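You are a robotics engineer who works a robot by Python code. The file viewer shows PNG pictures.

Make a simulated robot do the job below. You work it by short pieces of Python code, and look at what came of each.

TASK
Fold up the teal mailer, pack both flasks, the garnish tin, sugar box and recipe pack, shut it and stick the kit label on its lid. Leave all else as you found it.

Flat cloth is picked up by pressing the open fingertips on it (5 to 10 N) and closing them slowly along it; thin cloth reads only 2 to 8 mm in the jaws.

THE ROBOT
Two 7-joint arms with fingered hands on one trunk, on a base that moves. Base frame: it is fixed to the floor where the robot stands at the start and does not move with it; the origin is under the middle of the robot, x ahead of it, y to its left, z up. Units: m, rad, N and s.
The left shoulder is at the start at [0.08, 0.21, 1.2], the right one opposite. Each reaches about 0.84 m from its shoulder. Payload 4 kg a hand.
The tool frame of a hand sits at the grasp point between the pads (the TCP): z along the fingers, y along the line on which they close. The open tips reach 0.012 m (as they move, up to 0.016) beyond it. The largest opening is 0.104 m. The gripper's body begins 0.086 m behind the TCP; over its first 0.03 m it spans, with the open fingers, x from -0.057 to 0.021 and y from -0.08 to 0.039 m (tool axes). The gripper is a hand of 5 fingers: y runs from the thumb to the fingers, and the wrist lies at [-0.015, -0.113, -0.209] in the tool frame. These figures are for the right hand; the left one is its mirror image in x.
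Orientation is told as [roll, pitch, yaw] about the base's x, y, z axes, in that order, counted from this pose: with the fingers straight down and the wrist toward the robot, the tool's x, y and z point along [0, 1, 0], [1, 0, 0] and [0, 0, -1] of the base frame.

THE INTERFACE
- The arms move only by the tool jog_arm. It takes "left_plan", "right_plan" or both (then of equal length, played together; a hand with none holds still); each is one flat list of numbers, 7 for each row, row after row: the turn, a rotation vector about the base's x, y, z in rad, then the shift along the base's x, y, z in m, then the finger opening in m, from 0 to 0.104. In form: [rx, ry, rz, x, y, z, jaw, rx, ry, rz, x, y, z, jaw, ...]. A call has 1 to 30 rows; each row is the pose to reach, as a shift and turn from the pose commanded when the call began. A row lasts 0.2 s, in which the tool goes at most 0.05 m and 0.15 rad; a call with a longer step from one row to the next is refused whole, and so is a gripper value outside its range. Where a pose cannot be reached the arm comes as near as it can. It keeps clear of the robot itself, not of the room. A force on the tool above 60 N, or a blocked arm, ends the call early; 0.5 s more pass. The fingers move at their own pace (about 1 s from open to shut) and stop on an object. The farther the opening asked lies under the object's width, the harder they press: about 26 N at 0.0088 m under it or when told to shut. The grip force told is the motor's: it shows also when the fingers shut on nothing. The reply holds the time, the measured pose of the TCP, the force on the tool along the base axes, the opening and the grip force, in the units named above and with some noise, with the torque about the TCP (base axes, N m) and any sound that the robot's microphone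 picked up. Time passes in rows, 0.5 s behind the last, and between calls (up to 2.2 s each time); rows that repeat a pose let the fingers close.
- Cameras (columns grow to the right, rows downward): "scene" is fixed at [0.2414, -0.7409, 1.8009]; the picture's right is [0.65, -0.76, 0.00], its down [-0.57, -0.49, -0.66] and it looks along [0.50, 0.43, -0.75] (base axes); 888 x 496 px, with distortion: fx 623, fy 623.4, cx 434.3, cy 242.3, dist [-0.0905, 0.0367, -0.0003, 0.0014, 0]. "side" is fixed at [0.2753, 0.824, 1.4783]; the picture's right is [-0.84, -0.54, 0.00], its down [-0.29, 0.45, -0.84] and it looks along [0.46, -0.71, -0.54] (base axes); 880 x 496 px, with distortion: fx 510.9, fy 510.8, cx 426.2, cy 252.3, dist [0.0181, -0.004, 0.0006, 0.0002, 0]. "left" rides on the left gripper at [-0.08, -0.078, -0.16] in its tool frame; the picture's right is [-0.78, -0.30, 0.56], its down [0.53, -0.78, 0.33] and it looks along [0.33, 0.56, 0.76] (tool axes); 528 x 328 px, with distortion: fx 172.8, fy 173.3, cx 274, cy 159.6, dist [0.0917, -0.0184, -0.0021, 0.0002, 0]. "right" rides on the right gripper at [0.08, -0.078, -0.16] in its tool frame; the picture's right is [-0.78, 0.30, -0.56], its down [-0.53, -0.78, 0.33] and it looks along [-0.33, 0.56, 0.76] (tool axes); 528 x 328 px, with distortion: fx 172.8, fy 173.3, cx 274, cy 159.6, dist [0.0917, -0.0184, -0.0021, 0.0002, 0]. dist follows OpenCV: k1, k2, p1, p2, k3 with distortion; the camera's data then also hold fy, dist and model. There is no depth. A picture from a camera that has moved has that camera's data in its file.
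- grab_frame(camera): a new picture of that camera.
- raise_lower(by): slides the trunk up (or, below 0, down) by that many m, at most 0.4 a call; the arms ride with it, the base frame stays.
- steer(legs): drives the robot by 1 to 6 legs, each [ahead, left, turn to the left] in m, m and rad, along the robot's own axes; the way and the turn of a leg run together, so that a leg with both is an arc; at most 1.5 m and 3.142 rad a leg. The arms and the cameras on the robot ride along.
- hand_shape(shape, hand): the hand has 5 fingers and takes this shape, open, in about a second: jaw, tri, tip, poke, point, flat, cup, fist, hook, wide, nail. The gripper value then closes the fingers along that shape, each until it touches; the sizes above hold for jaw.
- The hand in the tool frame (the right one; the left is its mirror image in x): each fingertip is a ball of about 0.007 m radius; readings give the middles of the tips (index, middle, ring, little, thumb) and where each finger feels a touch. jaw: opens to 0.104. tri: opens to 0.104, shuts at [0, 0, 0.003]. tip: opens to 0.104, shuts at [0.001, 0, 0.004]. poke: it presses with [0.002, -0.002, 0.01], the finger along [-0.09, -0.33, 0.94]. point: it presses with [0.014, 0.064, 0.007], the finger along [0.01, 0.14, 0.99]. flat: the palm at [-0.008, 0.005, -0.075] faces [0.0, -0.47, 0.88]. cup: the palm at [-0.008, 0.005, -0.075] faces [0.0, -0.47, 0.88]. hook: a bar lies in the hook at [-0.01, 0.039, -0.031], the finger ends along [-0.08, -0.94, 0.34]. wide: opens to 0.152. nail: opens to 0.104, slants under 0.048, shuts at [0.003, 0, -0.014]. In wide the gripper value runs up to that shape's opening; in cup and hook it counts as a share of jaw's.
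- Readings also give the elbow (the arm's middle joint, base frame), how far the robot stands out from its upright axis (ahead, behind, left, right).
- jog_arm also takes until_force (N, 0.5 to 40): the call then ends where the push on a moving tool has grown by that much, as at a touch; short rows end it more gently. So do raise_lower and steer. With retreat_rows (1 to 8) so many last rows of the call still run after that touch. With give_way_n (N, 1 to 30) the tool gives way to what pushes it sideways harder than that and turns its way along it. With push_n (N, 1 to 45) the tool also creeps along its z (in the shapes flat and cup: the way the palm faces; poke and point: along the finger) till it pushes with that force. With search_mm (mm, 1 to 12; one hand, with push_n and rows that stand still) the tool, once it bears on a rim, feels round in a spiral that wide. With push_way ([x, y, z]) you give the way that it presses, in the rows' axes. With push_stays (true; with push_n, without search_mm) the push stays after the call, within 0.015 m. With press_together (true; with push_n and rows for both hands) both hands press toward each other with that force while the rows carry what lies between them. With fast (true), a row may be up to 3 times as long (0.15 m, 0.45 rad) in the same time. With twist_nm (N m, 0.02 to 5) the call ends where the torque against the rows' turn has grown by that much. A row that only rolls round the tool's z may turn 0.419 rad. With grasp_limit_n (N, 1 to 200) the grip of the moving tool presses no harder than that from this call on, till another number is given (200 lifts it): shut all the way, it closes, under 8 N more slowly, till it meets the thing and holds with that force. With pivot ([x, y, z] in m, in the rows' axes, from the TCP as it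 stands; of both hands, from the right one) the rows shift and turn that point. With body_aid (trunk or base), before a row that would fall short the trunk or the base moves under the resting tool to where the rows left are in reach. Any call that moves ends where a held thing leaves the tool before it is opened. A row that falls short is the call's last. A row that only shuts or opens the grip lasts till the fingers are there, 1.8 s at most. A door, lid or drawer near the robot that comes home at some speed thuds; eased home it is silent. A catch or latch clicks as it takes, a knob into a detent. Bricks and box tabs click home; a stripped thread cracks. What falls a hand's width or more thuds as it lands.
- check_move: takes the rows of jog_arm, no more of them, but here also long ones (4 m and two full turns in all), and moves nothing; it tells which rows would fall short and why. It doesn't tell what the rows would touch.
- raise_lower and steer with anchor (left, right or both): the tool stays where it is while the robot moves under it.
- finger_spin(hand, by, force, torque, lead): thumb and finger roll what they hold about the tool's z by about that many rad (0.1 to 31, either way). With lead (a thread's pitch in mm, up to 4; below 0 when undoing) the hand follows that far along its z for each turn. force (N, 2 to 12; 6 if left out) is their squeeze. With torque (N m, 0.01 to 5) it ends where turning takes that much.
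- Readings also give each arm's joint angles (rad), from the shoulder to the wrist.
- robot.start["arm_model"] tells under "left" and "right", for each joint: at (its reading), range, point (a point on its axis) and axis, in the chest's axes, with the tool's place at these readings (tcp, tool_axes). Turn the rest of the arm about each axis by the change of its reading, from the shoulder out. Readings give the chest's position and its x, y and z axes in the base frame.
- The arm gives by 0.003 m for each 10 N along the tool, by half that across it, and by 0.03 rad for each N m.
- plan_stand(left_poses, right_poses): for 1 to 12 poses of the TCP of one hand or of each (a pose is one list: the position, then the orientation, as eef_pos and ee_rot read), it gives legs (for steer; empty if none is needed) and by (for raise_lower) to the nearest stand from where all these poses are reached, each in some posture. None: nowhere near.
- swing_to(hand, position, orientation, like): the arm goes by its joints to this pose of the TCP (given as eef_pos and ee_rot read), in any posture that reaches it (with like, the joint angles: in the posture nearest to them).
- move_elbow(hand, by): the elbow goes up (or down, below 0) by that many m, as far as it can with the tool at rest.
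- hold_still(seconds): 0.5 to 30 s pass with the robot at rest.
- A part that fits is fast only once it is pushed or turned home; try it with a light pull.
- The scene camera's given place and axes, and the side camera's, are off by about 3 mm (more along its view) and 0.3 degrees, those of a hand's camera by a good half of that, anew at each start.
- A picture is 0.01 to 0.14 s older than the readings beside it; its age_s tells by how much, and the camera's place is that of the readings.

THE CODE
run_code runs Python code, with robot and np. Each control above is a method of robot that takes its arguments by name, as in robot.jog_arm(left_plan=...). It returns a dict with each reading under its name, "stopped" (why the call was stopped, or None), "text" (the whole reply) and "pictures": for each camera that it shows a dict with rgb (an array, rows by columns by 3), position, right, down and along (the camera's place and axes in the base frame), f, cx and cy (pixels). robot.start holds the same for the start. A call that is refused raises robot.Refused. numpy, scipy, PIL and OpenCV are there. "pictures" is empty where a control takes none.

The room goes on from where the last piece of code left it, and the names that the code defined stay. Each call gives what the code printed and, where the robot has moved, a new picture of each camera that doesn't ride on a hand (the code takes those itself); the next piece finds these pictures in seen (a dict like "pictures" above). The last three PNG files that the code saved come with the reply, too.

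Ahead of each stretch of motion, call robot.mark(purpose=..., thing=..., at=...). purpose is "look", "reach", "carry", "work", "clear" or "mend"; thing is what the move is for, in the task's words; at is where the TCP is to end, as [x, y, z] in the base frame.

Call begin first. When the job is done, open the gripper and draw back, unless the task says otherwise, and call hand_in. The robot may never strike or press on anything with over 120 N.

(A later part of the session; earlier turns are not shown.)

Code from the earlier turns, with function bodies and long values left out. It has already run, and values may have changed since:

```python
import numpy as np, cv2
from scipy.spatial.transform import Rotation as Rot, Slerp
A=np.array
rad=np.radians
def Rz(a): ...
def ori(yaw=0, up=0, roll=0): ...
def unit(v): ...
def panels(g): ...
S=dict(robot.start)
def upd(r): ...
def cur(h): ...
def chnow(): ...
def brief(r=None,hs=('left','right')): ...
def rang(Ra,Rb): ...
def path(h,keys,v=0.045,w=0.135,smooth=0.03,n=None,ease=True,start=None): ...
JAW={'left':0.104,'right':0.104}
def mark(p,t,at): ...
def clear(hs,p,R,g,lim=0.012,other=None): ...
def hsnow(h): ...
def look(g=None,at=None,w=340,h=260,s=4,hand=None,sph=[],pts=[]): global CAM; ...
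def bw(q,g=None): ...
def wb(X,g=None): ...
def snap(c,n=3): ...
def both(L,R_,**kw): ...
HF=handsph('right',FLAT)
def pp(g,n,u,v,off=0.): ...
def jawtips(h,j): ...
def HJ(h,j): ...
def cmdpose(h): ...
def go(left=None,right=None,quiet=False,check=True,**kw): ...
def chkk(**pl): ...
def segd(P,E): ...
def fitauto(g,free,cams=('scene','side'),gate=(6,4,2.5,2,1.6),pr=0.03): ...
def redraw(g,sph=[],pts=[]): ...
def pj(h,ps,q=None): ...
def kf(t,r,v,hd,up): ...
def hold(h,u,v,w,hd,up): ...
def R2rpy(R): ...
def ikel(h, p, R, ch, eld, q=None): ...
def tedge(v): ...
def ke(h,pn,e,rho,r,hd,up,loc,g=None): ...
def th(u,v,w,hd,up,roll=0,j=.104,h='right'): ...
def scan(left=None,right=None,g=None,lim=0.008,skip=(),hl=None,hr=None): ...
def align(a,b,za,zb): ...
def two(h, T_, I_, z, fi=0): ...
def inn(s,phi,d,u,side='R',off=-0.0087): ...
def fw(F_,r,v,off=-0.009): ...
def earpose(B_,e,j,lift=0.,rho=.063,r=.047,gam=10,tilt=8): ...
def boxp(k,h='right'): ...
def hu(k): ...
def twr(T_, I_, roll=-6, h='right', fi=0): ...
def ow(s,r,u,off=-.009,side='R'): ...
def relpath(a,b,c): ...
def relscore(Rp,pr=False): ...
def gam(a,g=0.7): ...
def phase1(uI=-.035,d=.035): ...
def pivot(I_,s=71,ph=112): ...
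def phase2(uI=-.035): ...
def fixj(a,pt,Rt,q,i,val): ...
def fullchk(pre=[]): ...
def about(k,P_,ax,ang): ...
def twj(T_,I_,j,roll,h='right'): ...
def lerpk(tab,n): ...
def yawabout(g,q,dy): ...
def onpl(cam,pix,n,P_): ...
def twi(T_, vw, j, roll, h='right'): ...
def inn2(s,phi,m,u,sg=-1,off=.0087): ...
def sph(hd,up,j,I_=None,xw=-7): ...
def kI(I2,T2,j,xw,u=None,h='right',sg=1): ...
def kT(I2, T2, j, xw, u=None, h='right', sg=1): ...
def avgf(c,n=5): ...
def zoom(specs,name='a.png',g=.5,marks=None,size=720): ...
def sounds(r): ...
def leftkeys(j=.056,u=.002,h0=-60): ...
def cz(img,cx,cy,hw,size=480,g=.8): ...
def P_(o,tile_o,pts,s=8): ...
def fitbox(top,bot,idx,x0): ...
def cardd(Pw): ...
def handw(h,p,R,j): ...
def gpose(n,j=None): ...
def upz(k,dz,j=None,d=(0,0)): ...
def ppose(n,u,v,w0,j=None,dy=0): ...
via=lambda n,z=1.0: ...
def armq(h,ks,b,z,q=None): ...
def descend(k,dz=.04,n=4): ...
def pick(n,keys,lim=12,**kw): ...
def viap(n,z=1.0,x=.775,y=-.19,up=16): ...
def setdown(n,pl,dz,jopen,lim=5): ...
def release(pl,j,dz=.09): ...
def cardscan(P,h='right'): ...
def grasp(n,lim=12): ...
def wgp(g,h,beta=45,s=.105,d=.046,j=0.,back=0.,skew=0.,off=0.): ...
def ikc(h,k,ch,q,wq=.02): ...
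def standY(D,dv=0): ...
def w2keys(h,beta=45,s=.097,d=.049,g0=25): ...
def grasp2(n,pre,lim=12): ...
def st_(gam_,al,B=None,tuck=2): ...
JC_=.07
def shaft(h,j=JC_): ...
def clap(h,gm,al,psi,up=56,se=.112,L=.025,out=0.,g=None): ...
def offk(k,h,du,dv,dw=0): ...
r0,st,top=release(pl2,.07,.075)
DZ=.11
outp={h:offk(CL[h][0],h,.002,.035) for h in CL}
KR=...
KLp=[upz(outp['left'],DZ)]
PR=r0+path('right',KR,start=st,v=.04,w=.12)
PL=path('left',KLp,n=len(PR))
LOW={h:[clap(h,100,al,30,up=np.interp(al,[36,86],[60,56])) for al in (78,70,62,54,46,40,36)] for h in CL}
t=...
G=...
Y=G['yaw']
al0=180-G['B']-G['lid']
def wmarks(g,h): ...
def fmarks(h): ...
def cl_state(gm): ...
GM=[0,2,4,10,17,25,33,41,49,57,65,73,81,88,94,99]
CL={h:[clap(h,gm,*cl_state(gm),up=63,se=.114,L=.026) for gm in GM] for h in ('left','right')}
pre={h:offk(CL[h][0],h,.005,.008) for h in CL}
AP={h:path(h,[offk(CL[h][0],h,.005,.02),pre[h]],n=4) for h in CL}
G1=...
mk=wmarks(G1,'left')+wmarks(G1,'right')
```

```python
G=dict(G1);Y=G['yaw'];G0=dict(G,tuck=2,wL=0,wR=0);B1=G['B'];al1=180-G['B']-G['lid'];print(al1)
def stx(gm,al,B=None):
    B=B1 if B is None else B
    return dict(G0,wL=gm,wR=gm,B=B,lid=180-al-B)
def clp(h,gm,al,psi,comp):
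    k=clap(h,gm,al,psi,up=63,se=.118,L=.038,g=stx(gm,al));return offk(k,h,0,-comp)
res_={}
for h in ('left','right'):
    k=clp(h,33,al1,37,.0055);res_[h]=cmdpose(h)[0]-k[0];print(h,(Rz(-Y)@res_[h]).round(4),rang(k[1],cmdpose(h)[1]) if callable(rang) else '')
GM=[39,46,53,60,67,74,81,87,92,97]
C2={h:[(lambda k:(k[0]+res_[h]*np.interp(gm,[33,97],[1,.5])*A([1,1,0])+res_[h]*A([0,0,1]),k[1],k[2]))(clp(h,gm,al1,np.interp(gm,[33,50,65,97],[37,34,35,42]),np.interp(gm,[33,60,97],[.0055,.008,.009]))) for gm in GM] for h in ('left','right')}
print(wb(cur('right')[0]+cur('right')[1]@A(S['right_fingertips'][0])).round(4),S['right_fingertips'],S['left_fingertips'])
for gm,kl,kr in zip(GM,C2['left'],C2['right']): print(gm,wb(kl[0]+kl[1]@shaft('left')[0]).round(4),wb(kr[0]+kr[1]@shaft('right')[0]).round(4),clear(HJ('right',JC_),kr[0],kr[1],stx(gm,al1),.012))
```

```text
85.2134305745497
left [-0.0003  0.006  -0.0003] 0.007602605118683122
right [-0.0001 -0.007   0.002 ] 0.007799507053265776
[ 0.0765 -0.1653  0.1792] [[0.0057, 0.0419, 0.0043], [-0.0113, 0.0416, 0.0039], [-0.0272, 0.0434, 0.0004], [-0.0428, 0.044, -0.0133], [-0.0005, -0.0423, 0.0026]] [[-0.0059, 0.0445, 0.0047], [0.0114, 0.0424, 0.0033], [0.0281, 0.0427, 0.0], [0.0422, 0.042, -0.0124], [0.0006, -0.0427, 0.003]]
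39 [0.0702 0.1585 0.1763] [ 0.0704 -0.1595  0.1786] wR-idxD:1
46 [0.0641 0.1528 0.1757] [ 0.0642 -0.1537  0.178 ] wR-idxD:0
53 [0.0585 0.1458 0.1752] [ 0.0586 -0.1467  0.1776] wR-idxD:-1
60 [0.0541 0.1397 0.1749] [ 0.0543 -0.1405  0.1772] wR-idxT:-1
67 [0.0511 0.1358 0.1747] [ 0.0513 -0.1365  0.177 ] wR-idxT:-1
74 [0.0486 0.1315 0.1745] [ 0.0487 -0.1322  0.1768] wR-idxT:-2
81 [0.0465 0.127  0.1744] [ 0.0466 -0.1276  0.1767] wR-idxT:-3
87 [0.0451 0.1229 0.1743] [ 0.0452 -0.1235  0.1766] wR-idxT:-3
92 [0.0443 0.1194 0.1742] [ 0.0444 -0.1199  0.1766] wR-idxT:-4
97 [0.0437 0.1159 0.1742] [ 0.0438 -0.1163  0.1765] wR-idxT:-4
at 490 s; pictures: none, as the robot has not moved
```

```python
for h in ('left','right'):
    k=clp(h,33,al1,37,0);res_[h]=cmdpose(h)[0]-k[0];print(h,(Rz(-Y)@res_[h]).round(4))
GM=[39,46,53,60,67,74,81,87,92,98]
C2={h:[(lambda k:(k[0]+res_[h]*np.interp(gm,[33,70],[1,0])*A([1,1,0])+res_[h]*A([0,0,1]),k[1],k[2]))(clp(h,gm,al1,np.interp(gm,[33,50,65,97],[37,34,35,42]),np.interp(gm,[33,60,97],[0,.001,.0025]))) for gm in GM] for h in ('left','right')}
for gm,kl,kr in zip(GM,C2['left'],C2['right']): print(gm,wb(kl[0]+kl[1]@shaft('left')[0]).round(4),wb(kr[0]+kr[1]@shaft('right')[0]).round(4))
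r=go(left=C2['left'],right=C2['right'])
print(S['right_fingertips'],S['left_fingertips'])
for c in ('scene','side','left','right'): CAM[c]=snap(c)
G1=fitauto(stx(95,al1),['x','y','yaw','B','lid','wR','wL'],cams=('scene','side'),gate=(10,6,4,2.5,1.6))
mk=wmarks(G1,'left')+wmarks(G1,'right')
zoom([('left',bw([.04,.12,.15]),90),('right',bw([.04,-.12,.15]),90),('scene',bw([0,0,.13]),110),('side',bw([0,0,.13]),110)],marks=mk)
```

```text
left [-0.0003  0.0005 -0.0003]
right [-0.0001 -0.0015  0.002 ]
39 [0.0702 0.1591 0.1763] [ 0.0704 -0.1599  0.1786]
46 [0.0641 0.1539 0.1757] [ 0.0642 -0.1546  0.178 ]
53 [0.0586 0.1476 0.1752] [ 0.0587 -0.1481  0.1776]
60 [0.0543 0.1421 0.1749] [ 0.0543 -0.1424  0.1772]
67 [0.0513 0.1383 0.1747] [ 0.0513 -0.1384  0.177 ]
74 [0.0488 0.1343 0.1745] [ 0.0488 -0.1343  0.1768]
81 [0.0467 0.1299 0.1744] [ 0.0467 -0.1299  0.1767]
87 [0.0453 0.1261 0.1743] [ 0.0453 -0.1261  0.1766]
92 [0.0444 0.1227 0.1742] [ 0.0444 -0.1227  0.1766]
98 [0.0438 0.1187 0.1742] [ 0.0438 -0.1187  0.1765]
t 492.3 stopped: None
  left [0.8005, 0.2157, 1.0198] [0.0, -1.102, -0.861] F [0.5, 4.4, -1.0] T [-0.1, 0.01, 0.1] op 0.0691 g 0.1
  right [0.7661, -0.0579, 1.0213] [0.0, -1.105, 0.599] F [-0.1, -4.0, -0.7] T [0.15, 0.0, -0.07] op 0.07 g 0.0
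  > left_touch: [[-0.011, 0.0442, 0.012], -, -, -, -]
  > right_touch: [[0.0097, 0.0435, 0.0107], -, -, -, -]
  > left joints allow a turn about the tool's z of: [4.363, -0.698]
  > right joints allow a turn about the tool's z of: [0.524, -2.618]
[[0.0058, 0.0406, 0.0037], [-0.0113, 0.0416, 0.0039], [-0.0272, 0.0434, 0.0004], [-0.0428, 0.044, -0.0133], [-0.0005, -0.0423, 0.0026]] [[-0.0071, 0.0407, 0.0035], [0.0114, 0.0424, 0.0033], [0.0281, 0.0427, 0.0], [0.0422, 0.042, -0.0124], [0.0006, -0.0427, 0.003]]
{'x': 0.7477, 'y': 0.0823, 'yaw': -6.9, 'B': 83.4, 'lid': 13.6, 'wR': 107.8, 'wL': 109.3} inliers {'scene': (427, 667), 'side': (403, 613)}
left origin 191 87 scale 4.0
right origin 173 87 scale 4.0
scene origin 170 39 scale 3.272727272727273
side origin 315 101 scale 3.272727272727273
at 492 s; pictures: scene, side, a.png
```

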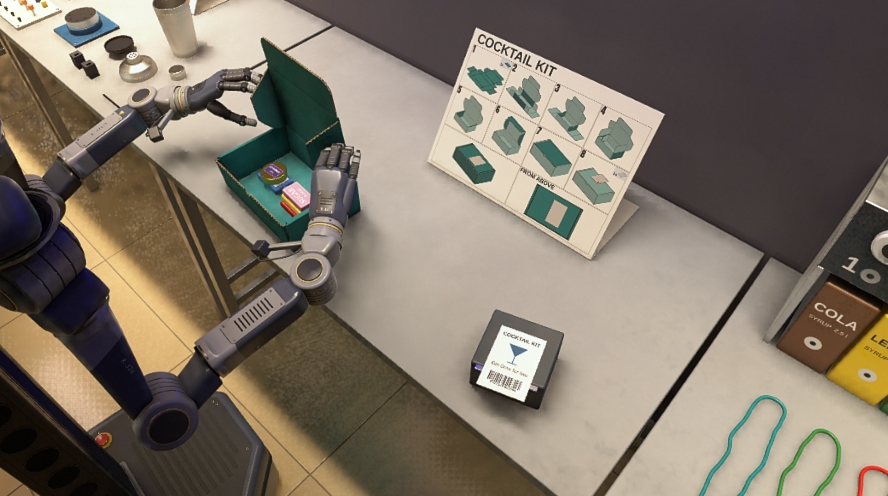

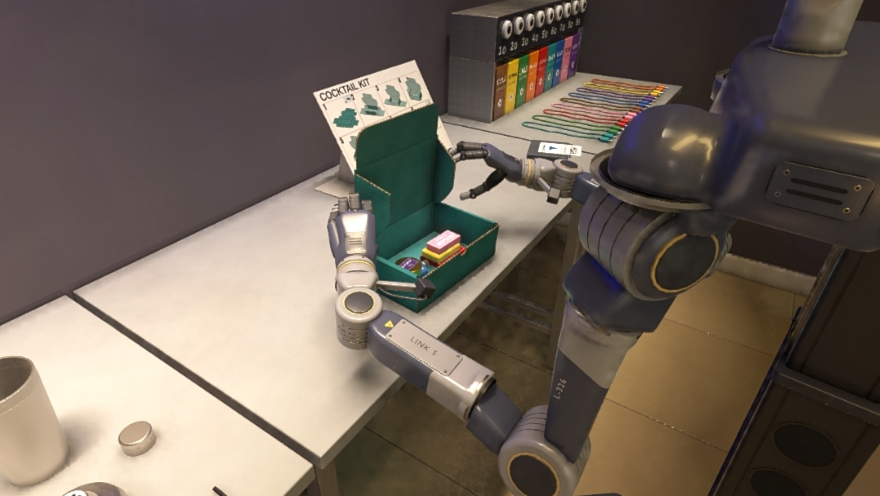

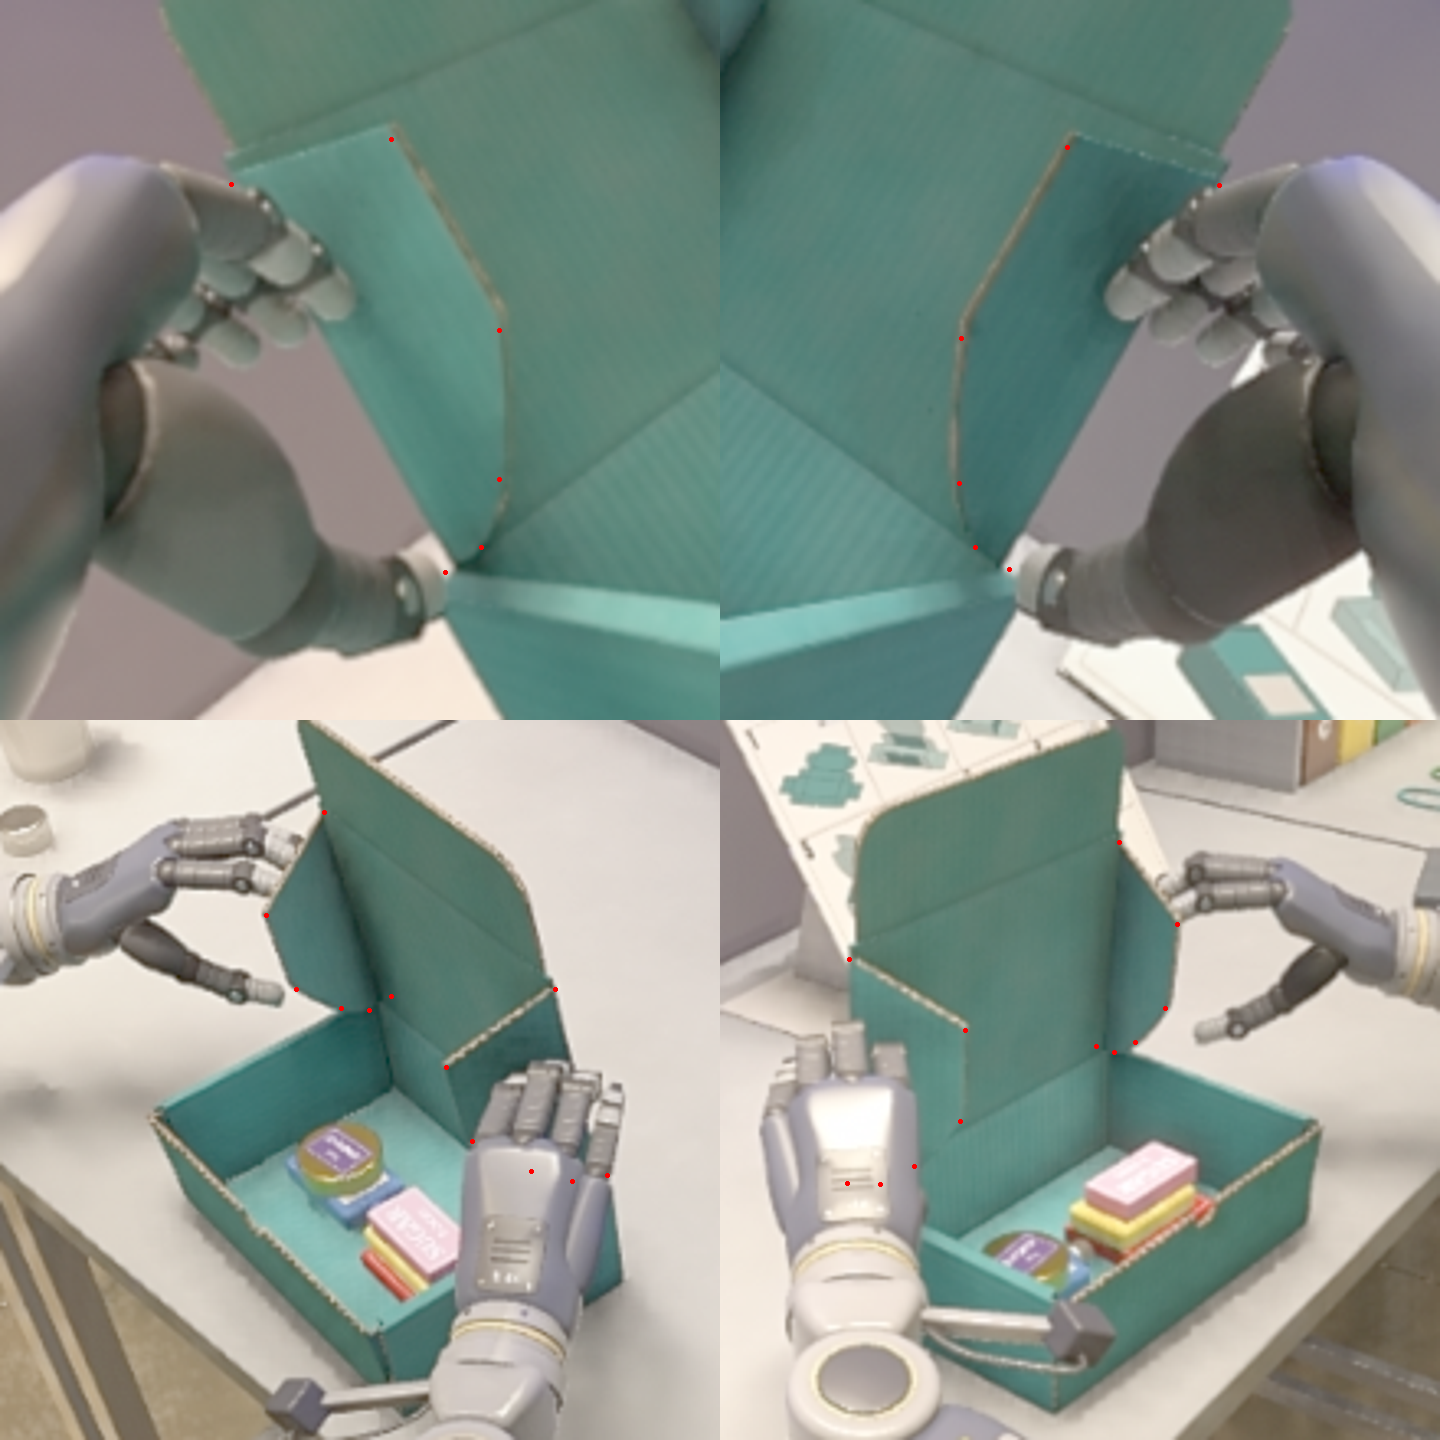

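```python
G=dict(G1);Y=G['yaw'];G0=dict(G,tuck=2);B1=G['B'];al1=180-G['B']-G['lid']
def lidM(al,B): return panels(dict(G0,B=B,lid=180-al-B))['lid'][0]
M0=lidM(al1,B1);AL=[79,75,70,65,60,55,50,45,40,35,31]
LW={}
for h in ('left','right'):
    p,R=cmdpose(h);tip=shaft(h)[0];c=p+R@tip;cl=np.linalg.inv(M0)@np.r_[c,1];print(h,'s,v,d',(cl[:3]-[.1585,0,0]).round(4));sg=1 if h=='left' else -1
    LW[h]=[]
    for al in AL:
        B=np.interp(al,[65,al1],[89,B1]);c2=(lidM(al,B)@(cl+[0,sg*np.interp(al,[45,al1],[.0015,0]),0,0]))[:3]
        R2=ori(Y-sg*np.interp(al,[45,al1],[48,42]),np.interp(al,[40,al1],[58,63]));LW[h].append((c2-R2@tip,R2,JC_))
for al,kl,kr in zip(AL,LW['left'],LW['right']):
    g=dict(G0,B=89,lid=180-al-89,wL=105,wR=105);print(al,wb(kr[0]+kr[1]@shaft('right')[0]).round(4),clear(HJ('right',JC_),kr[0],kr[1],g,.012),'|',clear(HJ('left',JC_),kl[0],kl[1],g,.012))
mark('work','mailer lid',LW['right'][-1][0])
r=go(left=LW['left'][:7],right=LW['right'][:7]);print(S['left_joint angles'],S['right_joint angles'])
for c in ('scene','side','left','right'): CAM[c]=snap(c)
G1=fitauto(dict(G0,B=89,lid=41,wL=105,wR=105),['x','y','yaw','B','lid','wR','wL','tuck'],cams=('scene','side'),gate=(10,6,4,2.5,1.6))
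mk=wmarks(G1,'left')+wmarks(G1,'right')
zoom([('left',bw([.0,.12,.11]),90),('right',bw([.0,-.12,.11]),90),('scene',bw([0,0,.11]),110),('side',bw([0,0,.11]),110)],marks=mk)
```

```text
left s,v,d [0.1012 0.1186 0.0288]
right s,v,d [ 0.1028 -0.1171  0.0295]
79 [ 0.0392 -0.1172  0.1729] lid-midT:9 wR-idxT:-2 | lid-midT:10 wL-idxT:-0
75 [ 0.031  -0.1174  0.1695] lid-midT:10 wR-idxT:-1 | lid-midT:11 wL-idxT:0
70 [ 0.0211 -0.1176  0.1644] wR-idxT:-0 | wL-idxT:1
65 [ 0.0117 -0.1178  0.1587] wR-idxT:0 | wL-idxT:2
60 [ 0.0049 -0.118   0.1523] wR-idxT:1 | wL-idxT:2
55 [-0.0013 -0.1182  0.1453] wR-idxT:1 | wL-idxT:2
50 [-0.0068 -0.1184  0.1378] wR-idxT:1 | wL-idxT:2
45 [-0.0117 -0.1186  0.1298] wR-idxT:1 | wL-idxT:2
40 [-0.0159 -0.1186  0.1215] wR-idxT:1 | wL-idxT:2
35 [-0.0193 -0.1186  0.1128] wR-idxT:1 | wL-idxT:2
31 [-0.0214 -0.1186  0.1057] wR-idxT:1 | wL-idxT:2
t 494.7 stopped: None
  left [0.7473, 0.2248, 0.9838] [-0.005, -1.028, -0.944] F [-1.4, 0.5, -0.2] T [0.0, 0.01, 0.04] op 0.0699 g 0.0
  right [0.7117, -0.0528, 0.9841] [0.006, -1.03, 0.706] F [0.7, -0.1, 0.0] T [0.02, 0.0, -0.02] op 0.0702 g 0.1
  > left_touch: [-, -, [0.0239, 0.0462, 0.0048], -, -]
  > right_touch: [-, -, [-0.0234, 0.0485, 0.0033], -, -]
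  > left joints allow a turn about the tool's z of: [4.189, -1.396]
  > right joints allow a turn about the tool's z of: [1.92, -2.443]
[1.124, 0.155, -0.846, 1.614, -1.412, 1.08, 1.681] [1.398, 0.283, -1.22, 1.595, 1.885, -0.988, -1.496]
{'x': 0.7479, 'y': 0.0821, 'yaw': -6.6, 'B': 84.5, 'lid': 44.6, 'wR': 120.5, 'wL': 114.2, 'tuck': 3.7} inliers {'scene': (248, 581), 'side': (218, 551)}
left origin 191 90 scale 4.0
right origin 178 90 scale 4.0
scene origin 171 47 scale 3.272727272727273
side origin 317 110 scale 3.272727272727273
at 495 s; pictures: scene, side, a.png
```

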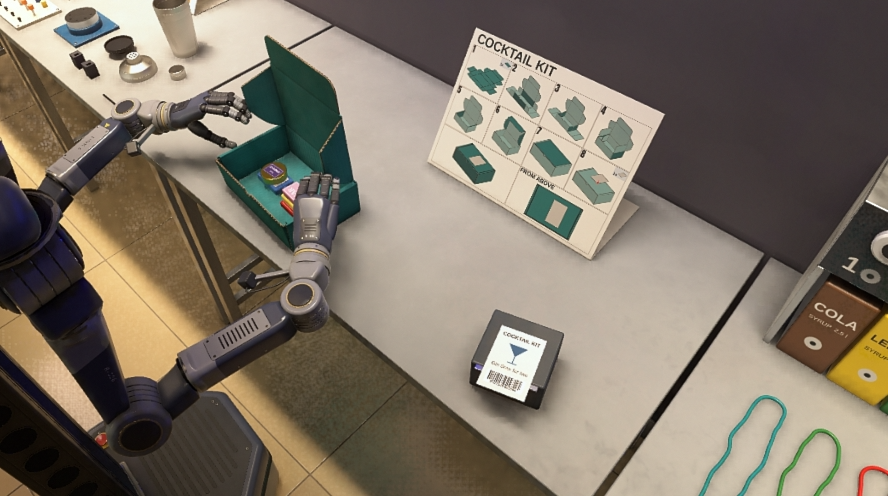

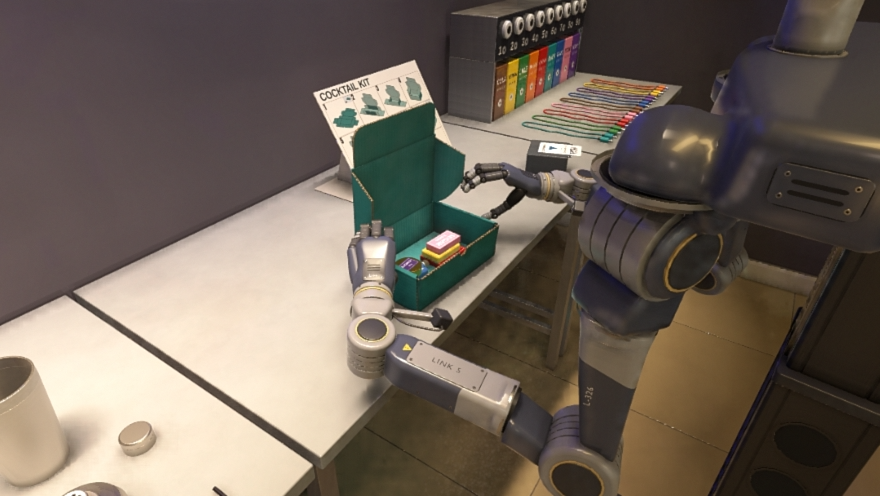

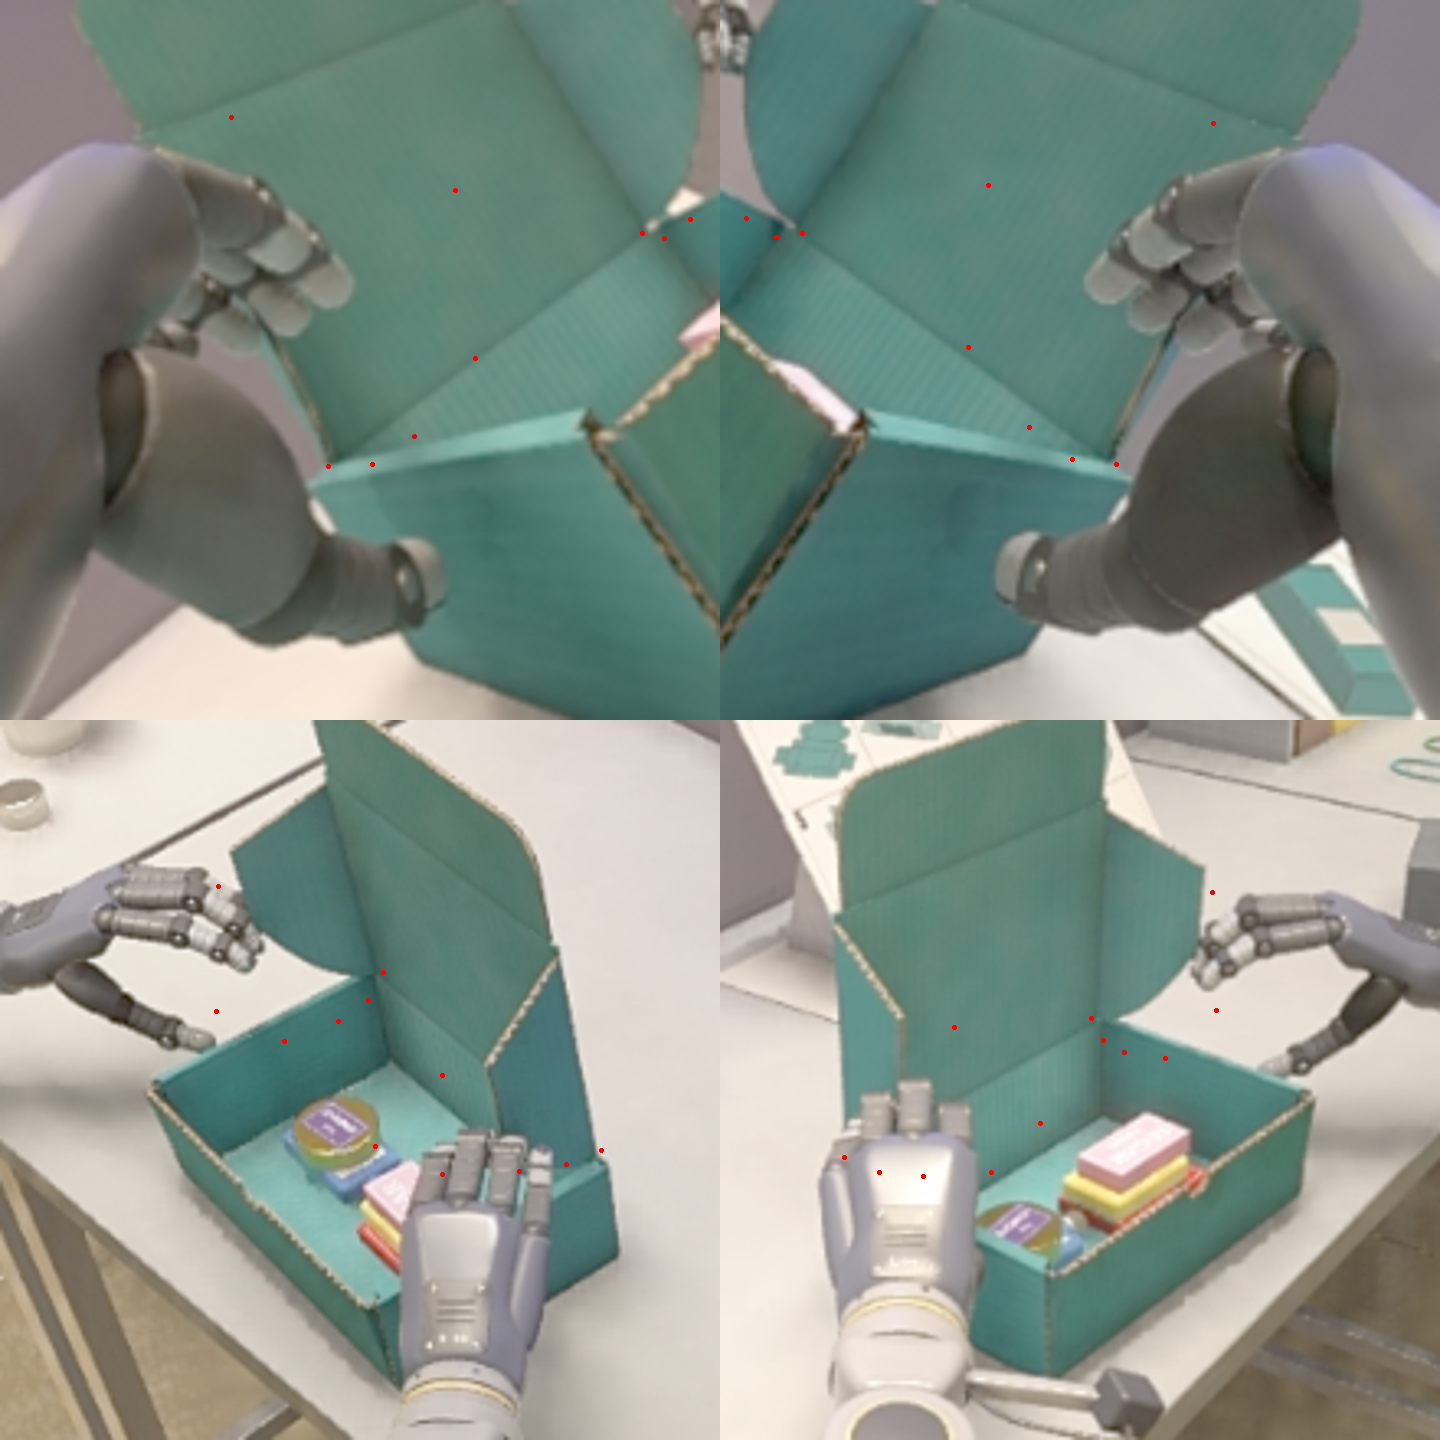

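```python
G=fitauto(dict(G0,B=83.4,lid=13,wL=65,wR=65),['x','y','yaw','B','F','lid','wR','wL','tuck'],cams=('scene','side'),gate=(10,6,4,2.5,1.6));Y=G['yaw']
Q,nm=HF
print([(n_,np.round(q,3).tolist()) for q,n_ in zip(Q,nm) if n_.endswith('T') or n_.startswith('mid')])
mk=wmarks(G,'left')+wmarks(G,'right')+[('',pp(G,'tuck',.3895,v)) for v in (-.09,0,.09)]
zoom([('scene',bw([0,0,.16]),120),('side',bw([0,0,.16]),120)],marks=mk)
print(wb(pp(G,'tuck',.3895,0)),wb(pp(G,'tuck',.3175,0)))
```

```text
{'x': 0.7481, 'y': 0.0826, 'yaw': -6.8, 'B': 86.6, 'F': 82.3, 'lid': 6.9, 'wR': 78.5, 'wL': 75.6, 'tuck': 3.1} inliers {'scene': (400, 581), 'side': (397, 551)}
[('idxT', [0.012, 0.098, -0.026, 0.007]), ('midP', [-0.011, 0.021, -0.088, 0.01]), ('midP', [-0.011, 0.03, -0.081, 0.009]), ('midP', [-0.011, 0.039, -0.074, 0.009]), ('midP', [-0.011, 0.047, -0.067, 0.009]), ('midP', [-0.011, 0.056, -0.059, 0.009]), ('midP', [-0.011, 0.065, -0.052, 0.008]), ('midD', [-0.011, 0.072, -0.047, 0.008]), ('midD', [-0.011, 0.078, -0.041, 0.008]), ('midD', [-0.01, 0.085, -0.036, 0.008]), ('midD', [-0.01, 0.092, -0.03, 0.007]), ('midD', [-0.01, 0.099, -0.025, 0.007]), ('midT', [-0.01, 0.105, -0.02, 0.007]), ('ringT', [-0.032, 0.098, -0.024, 0.007]), ('litT', [-0.055, 0.075, -0.036, 0.007]), ('thT', [0.04, 0.056, -0.046, 0.008])]
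scene origin 156 17 scale 3.0
side origin 306 77 scale 3.0
[ 0.067  -0.      0.3081] [ 0.0753 -0.      0.2366]
at 495 s; pictures: a.png
```

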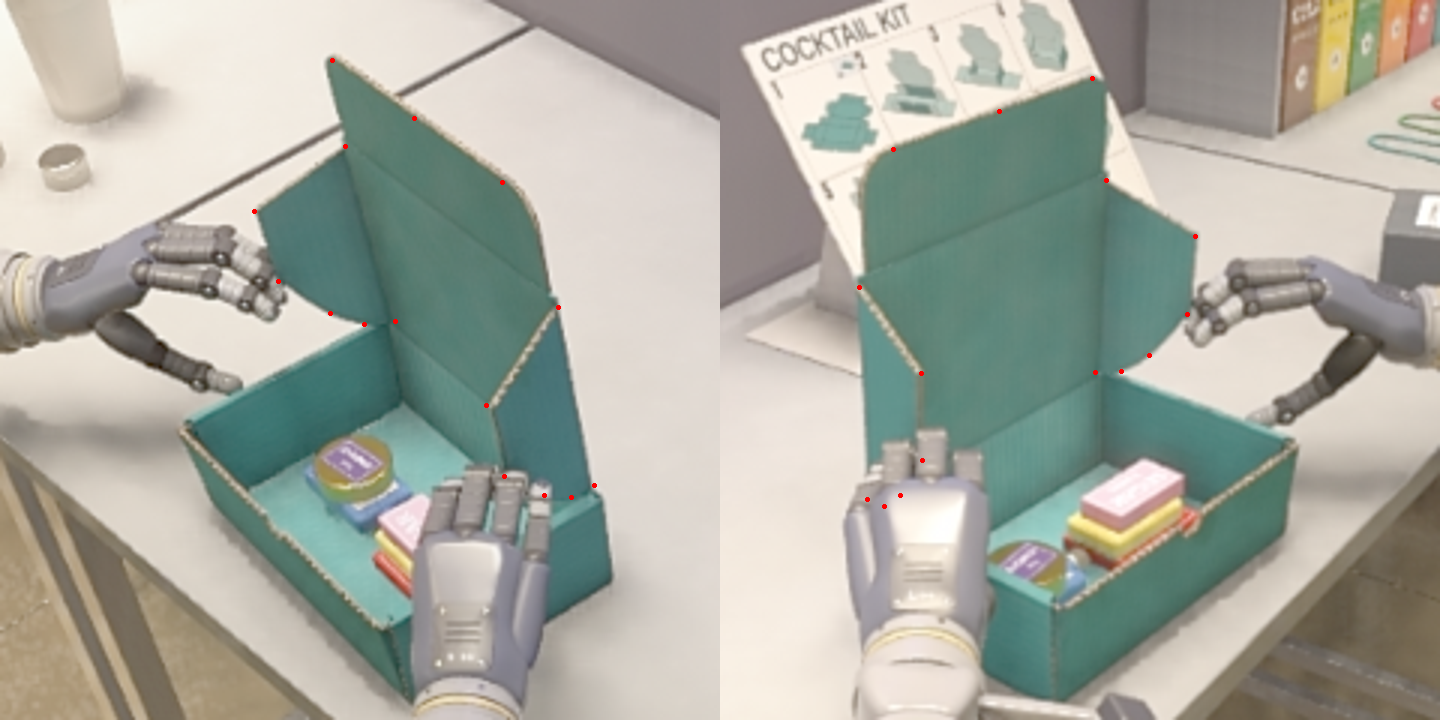

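```python
al1=180-G['B']-G['lid'];B1=G['B'];G0=dict(G,wL=63,wR=63)
def sty(al,tk,gm=63,B=None): B=B1 if B is None else B;return dict(G0,B=B,lid=180-al-B,tuck=tk,wL=gm,wR=gm)
MT=A([-.010,.105,-.020]);FAX=unit(A([0,.084,.068]))
def tuckp(tk,al,comp,up=34,psi=8,v=-.008,L=.033):
    g=sty(al,tk);R=ori(Y+psi,up);a=R@FAX;M=panels(g)['tuck'][0][:3,:3];et=M[:,0];ev=M[:,1];no=-M[:,2]
    E=pp(g,'tuck',.3895,v,-.003);ah=a-ev*(a@ev);Lh=np.linalg.norm(ah)*L;ah=unit(ah)
    if ah@no>0:
        nn=np.cross(ev,ah);nn*=np.sign(nn[2]);c=E+nn*(.008-comp)+a*L
    else: c=E-et*Lh+ev*(a@ev)*L+no*(.0078-comp)
    return (c-R@MT,R,.104)
TK=[3,4,5,6.5,13,21,30,40,50,60,70,80,90,99,106,111]
TP=[tuckp(t_,np.interp(t_,[3,6.5,30,111],[al1,al1-9,al1-6,al1-6]),np.interp(t_,[3,4,21,50,111],[.001,.003,.005,.004,.003])) for t_ in TK]
for t_,k in zip(TK,TP): print(t_,wb(k[0]+k[1]@MT).round(4),clear(HF,k[0],k[1],sty(np.interp(t_,[3,6.5,30,111],[al1,al1-9,al1-6,al1-6]),t_),.01))
JK=.039
def corner(h,g,sI=.128,d=.04,vT=.1217,vI=.1025,lead=0.,gap=0.,out=0.):
    sg=1 if h=='left' else -1;M=panels(g)['lid'][0];es,eo,en=M[:3,0],sg*M[:3,1],M[:3,2]
    y=unit(-(vT-vI)*eo-(d+.0105)*en);x=-sg*es;R=np.c_[x,y,np.cross(x,y)]
    R=Rot.from_rotvec(np.cross(es,en)*rad(lead)).as_matrix()@R
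    t=jawtips(h,JK);I=pp(g,'lid',.1585+sI,sg*vI,-.0105-gap);p=I-R@t[0]
    T_=p+R@t[4];p=p+eo*(vT+out-(T_-pp(g,'lid',.2,0))@eo)
    return (p,R,JK)
CP={h:corner(h,sty(al1-2,55),sI=.136,lead=14,gap=.007,out=.06) for h in ('left','right')}
for h in CP: print(h,wb(CP[h][0]).round(3),clear(HJ(h,JK),CP[h][0],CP[h][1],sty(al1,55),.02),wb(CP[h][0]+CP[h][1]@A([0,-.113,-.209])).round(3))
def lowk(h,al): return corner(h,sty(al,55,100,np.interp(al,[65,al1],[89,B1])),sI=np.interp(al,[30,60,al1],[.120,.124,.136]),lead=np.interp(al,[35,al1],[0,14]))
for al in (84,70,55,40,30):
    k=lowk('right',al);print(al,wb(k[0]+k[1]@jawtips('right',JK)[4]).round(4),clear(HJ('right',JK),k[0],k[1],sty(al,55,100,np.interp(al,[65,al1],[89,B1])),.012),wb(k[0]+k[1]@A([0,-.113,-.209])).round(3))
hov=offk(TP[0],'right',-.05,0,.03)
KR=[offk(cmdpose('right')+(.07,),'right',-.025,.02,.02),(bw([-.05,-.10,.215]),ori(Y+28,45),.07),(hov[0],hov[1],.07)]
KLp=[offk(cmdpose('left')+(.07,),'left',-.005,.045,.005),offk(CP['left'],'left',-.02,.02,0),CP['left']]
PL,PR=both(KLp,KR,v=.035,w=.12);print(len(PL));scan(left=PL,right=PR,g=sty(al1,3,66),lim=.006)
print(chkk(right=PR[::2]+TP[::2]+[CP['right']]+[lowk('right',a_) for a_ in (84,70,55,40,30)]))
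print(chkk(left=PL[::2]+[lowk('left',a_) for a_ in (84,70,55,40,30)]))
for h,P in (('left',PL+[lowk('left',a_) for a_ in (84,70,55,40,30)]),('right',PR+TP[::3]+path('right',[offk(TP[-1],'right',-.03,.08,.05),CP['right']],start=TP[-1])+[lowk('right',a_) for a_ in (84,70,55,40,30)])):
    q=A(S[h+'_joint angles']);ch=chnow()
    for i,k in enumerate(P):
        q,e,el=ikc(h,k,ch,q)
        if i%4==3 or i==len(P)-1: print(h,i,q.round(2).tolist(),round(e,4),el.round(2))
```

```text
3 [ 0.1033 -0.0034  0.3125] tuck-idxD:-3
4 [ 0.0915 -0.0034  0.3095] tuck-idxD:-5
5 [ 0.08   -0.0034  0.3077] tuck-idxD:-5
6.5 [ 0.0629 -0.0034  0.3039] tuck-idxD:-5
13 [ 0.0584 -0.0034  0.3013] tuck-idxD:-5
21 [ 0.0532 -0.0034  0.2971] tuck-idxD:-6
30 [ 0.0481 -0.0034  0.2925] tuck-idxD:-5
40 [ 0.0388 -0.0034  0.2844] tuck-idxD:-5
50 [ 0.0312 -0.0034  0.2749] tuck-litT:-5
60 [ 0.0253 -0.0034  0.2639] tuck-litT:-5
70 [ 0.0215 -0.0034  0.2521] tuck-litT:-6
80 [ 0.0195 -0.0034  0.2423] tuck-litT:-5
90 [ 0.0188 -0.0034  0.2355] tuck-midT:-1
99 [ 0.0191 -0.0034  0.2294] tuck-midT:-1
106 [ 0.02   -0.0034  0.2247] tuck-midT:-1
111 [ 0.021  -0.0034  0.2214] tuck-midT:-1
left [0.069 0.174 0.201]  [0.04  0.41  0.191]
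right [ 0.069 -0.174  0.201]  [ 0.04  -0.41   0.191]
84 [ 0.0358 -0.1217  0.1909] lid-idxT:2 wR-thT:3 [ 0.031 -0.35   0.189]
70 [ 0.0079 -0.1217  0.1724] lid-idxT:2 wR-thT:3 [ 0.004 -0.35   0.17 ]
55 [-0.0145 -0.1217  0.148 ] lid-idxT:2 wR-thT:3 [-0.018 -0.35   0.145]
40 [-0.0309 -0.1217  0.1211] lid-idxT:2 wR-thT:3 [-0.034 -0.35   0.117]
30 [-0.0367 -0.1217  0.1007] lid-midT:2 wR-thT:3 [-0.039 -0.35   0.097]
14
(0, 'left', 'wL-midT:5')
(0, 'right', 'wR-ringT:1')
every row is in reach
every row is in reach
left 3 [1.08, 0.44, -0.81, 1.46, -1.28, 1.17, 2.03] 0.0 [0.38 0.46 0.95]
left 7 [0.91, 0.72, -0.8, 1.17, -1.09, 1.27, 2.41] 0.0 [0.44 0.5  1.  ]
left 11 [0.72, 0.94, -0.77, 0.79, -0.9, 1.46, 2.7] 0.0 [0.51 0.5  1.04]
left 15 [0.62, 0.84, -0.77, 0.91, -0.89, 1.35, 2.62] 0.0 [0.5  0.47 1.02]
left 18 [0.65, 0.66, -0.72, 0.92, -0.9, 1.54, 1.99] 0.0 [0.46 0.45 0.98]
right 3 [1.59, 0.16, -1.3, 1.93, 1.49, -0.99, -1.09] 0.0 [ 0.24 -0.1   0.93]
right 7 [1.09, 0.33, -1.16, 2.24, 0.6, -0.91, -0.12] 0.0 [ 0.28 -0.15  0.94]
right 11 [0.34, 0.75, -0.94, 2.17, -0.01, -1.44, 0.62] 0.0 [ 0.44 -0.17  1.  ]
right 15 [0.2, 0.78, -0.97, 2.03, -0.15, -1.51, 0.75] 0.0 [ 0.46 -0.14  1.01]
right 19 [0.41, 0.41, -1.26, 2.09, -0.45, -1.31, 0.78] 0.0 [ 0.36 -0.14  0.95]
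right 23 [0.86, 0.44, -1.09, 2.31, 0.26, -1.26, 0.43] 0.0 [ 0.32 -0.17  0.96]
right 27 [0.94, 0.62, -0.82, 1.85, 1.22, -1.13, 0.11] 0.0 [ 0.34 -0.21  0.98]
right 31 [0.72, 0.82, -0.61, 1.15, 1.84, -1.32, -0.22] 0.0 [ 0.4  -0.23  1.01]
right 35 [0.47, 0.91, -0.52, 0.74, 2.06, -1.45, -0.32] 0.0 [ 0.45 -0.2   1.03]
right 39 [0.54, 0.64, -0.46, 0.87, 2.08, -1.65, -1.11] 0.0 [ 0.39 -0.17  0.98]
at 495 s; pictures: scene, side
```

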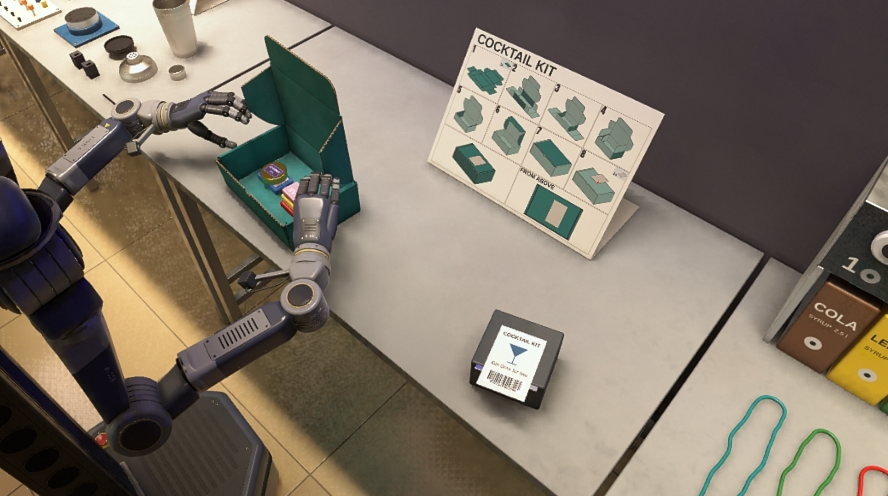

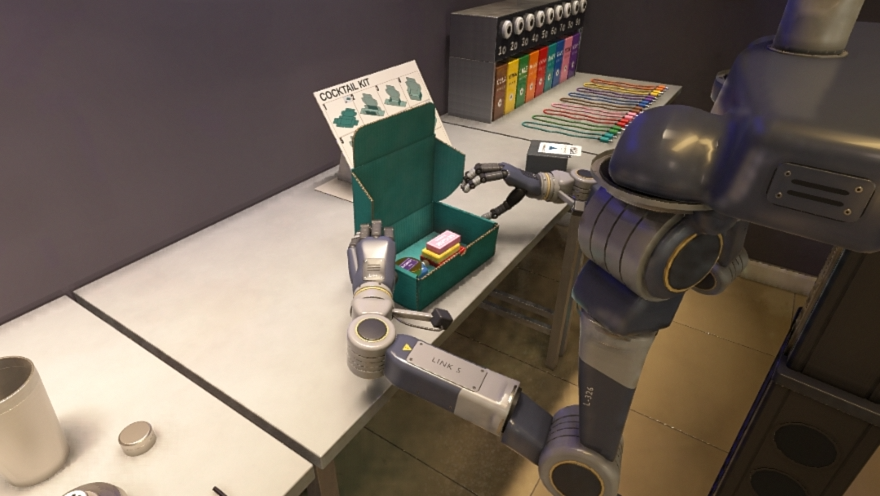

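```python
mark('mend','mailer tuck flap',hov[0])
r=go(left=PL,right=PR);assert not r['stopped']
r=upd(robot.hand_shape(shape='flat',hand='right'));JAW['right']=.104;print(S['right_fingertips'],S['right_opening'],S['right_joint angles'])
mark('work','mailer tuck flap',TP[-1][0])
AP=path('right',[offk(TP[0],'right',-.012,0,.018),upz(TP[0],.006)],n=4)
r=go(right=AP+TP[:8])
for c in ('scene','side','left','right'): CAM[c]=snap(c)
G1=fitauto(sty(al1-6,40),['x','y','yaw','B','lid','wR','wL','tuck'],cams=('scene','side'),gate=(10,6,4,2.5,1.6))
mk=wmarks(G1,'left')+wmarks(G1,'right')+[('',pp(G1,'tuck',.3895,v)) for v in (-.09,0,.09)]
zoom([('scene',bw([0,0,.18]),120),('side',bw([0,0,.18]),120),('left',bw([.06,.1,.24]),120),('right',bw([.05,0,.27]),120)],marks=mk)
print(S['right_fingertips'])
```

```text
t 498.6 stopped: None
  left [0.8372, 0.2483, 1.0833] [-1.446, -0.322, -0.502] F [0.0, 0.3, -0.5] T [-0.02, -0.01, -0.04] op 0.0402 g 0.0
  right [0.7244, 0.0794, 1.1481] [-0.001, -0.598, 0.021] F [1.0, -0.7, -0.8] T [0.01, 0.0, -0.02] op 0.0702 g 0.0
  > left joints allow a turn about the tool's z of: [0.349, -0.175]
  > right joints allow a turn about the tool's z of: [2.967, -4.189]
[[0.0115, 0.0912, -0.0201], [-0.0101, 0.101, -0.0142], [-0.0334, 0.0951, -0.0203], [-0.0539, 0.0734, -0.0331], [0.0452, 0.053, -0.0459]] 0.0959 [0.152, 0.911, -0.909, 2.07, -0.066, -1.651, 0.747]
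t 502.4 stopped: None
  left [0.8366, 0.2482, 1.0833] [-1.447, -0.323, -0.503] F [0.4, -0.1, 0.2] T [-0.01, -0.03, -0.01] op 0.0402 g 0.1
  right [0.7075, 0.083, 1.0985] [-0.014, -0.625, 0.035] F [-2.7, 1.5, 13.3] T [-0.45, -0.76, -0.06] op 0.0 g 0.1
  > right_touch: [[0.0119, 0.0829, -0.0351], [-0.0102, 0.0796, -0.0352], [-0.0317, 0.0773, -0.0383], [-0.0548, 0.0742, -0.0399], -]
  > right joints allow a turn about the tool's z of: [3.316, -4.363]
  > heard: click, click
{'x': 0.7484, 'y': 0.0835, 'yaw': -6.6, 'B': 87.4, 'lid': 17.7, 'wR': 51.0, 'wL': 53.7, 'tuck': 21.7} inliers {'scene': (399, 581), 'side': (379, 550)}
scene origin 154 9 scale 3.0
side origin 306 67 scale 3.0
left origin 196 47 scale 3.0
right origin 173 13 scale 3.0
[[0.0125, 0.0983, -0.0272], [-0.01, 0.1069, -0.0199], [-0.0317, 0.0991, -0.0248], [-0.055, 0.0773, -0.0411], [0.0408, 0.0563, -0.0468]]
at 502 s; pictures: scene, side, a.png
```

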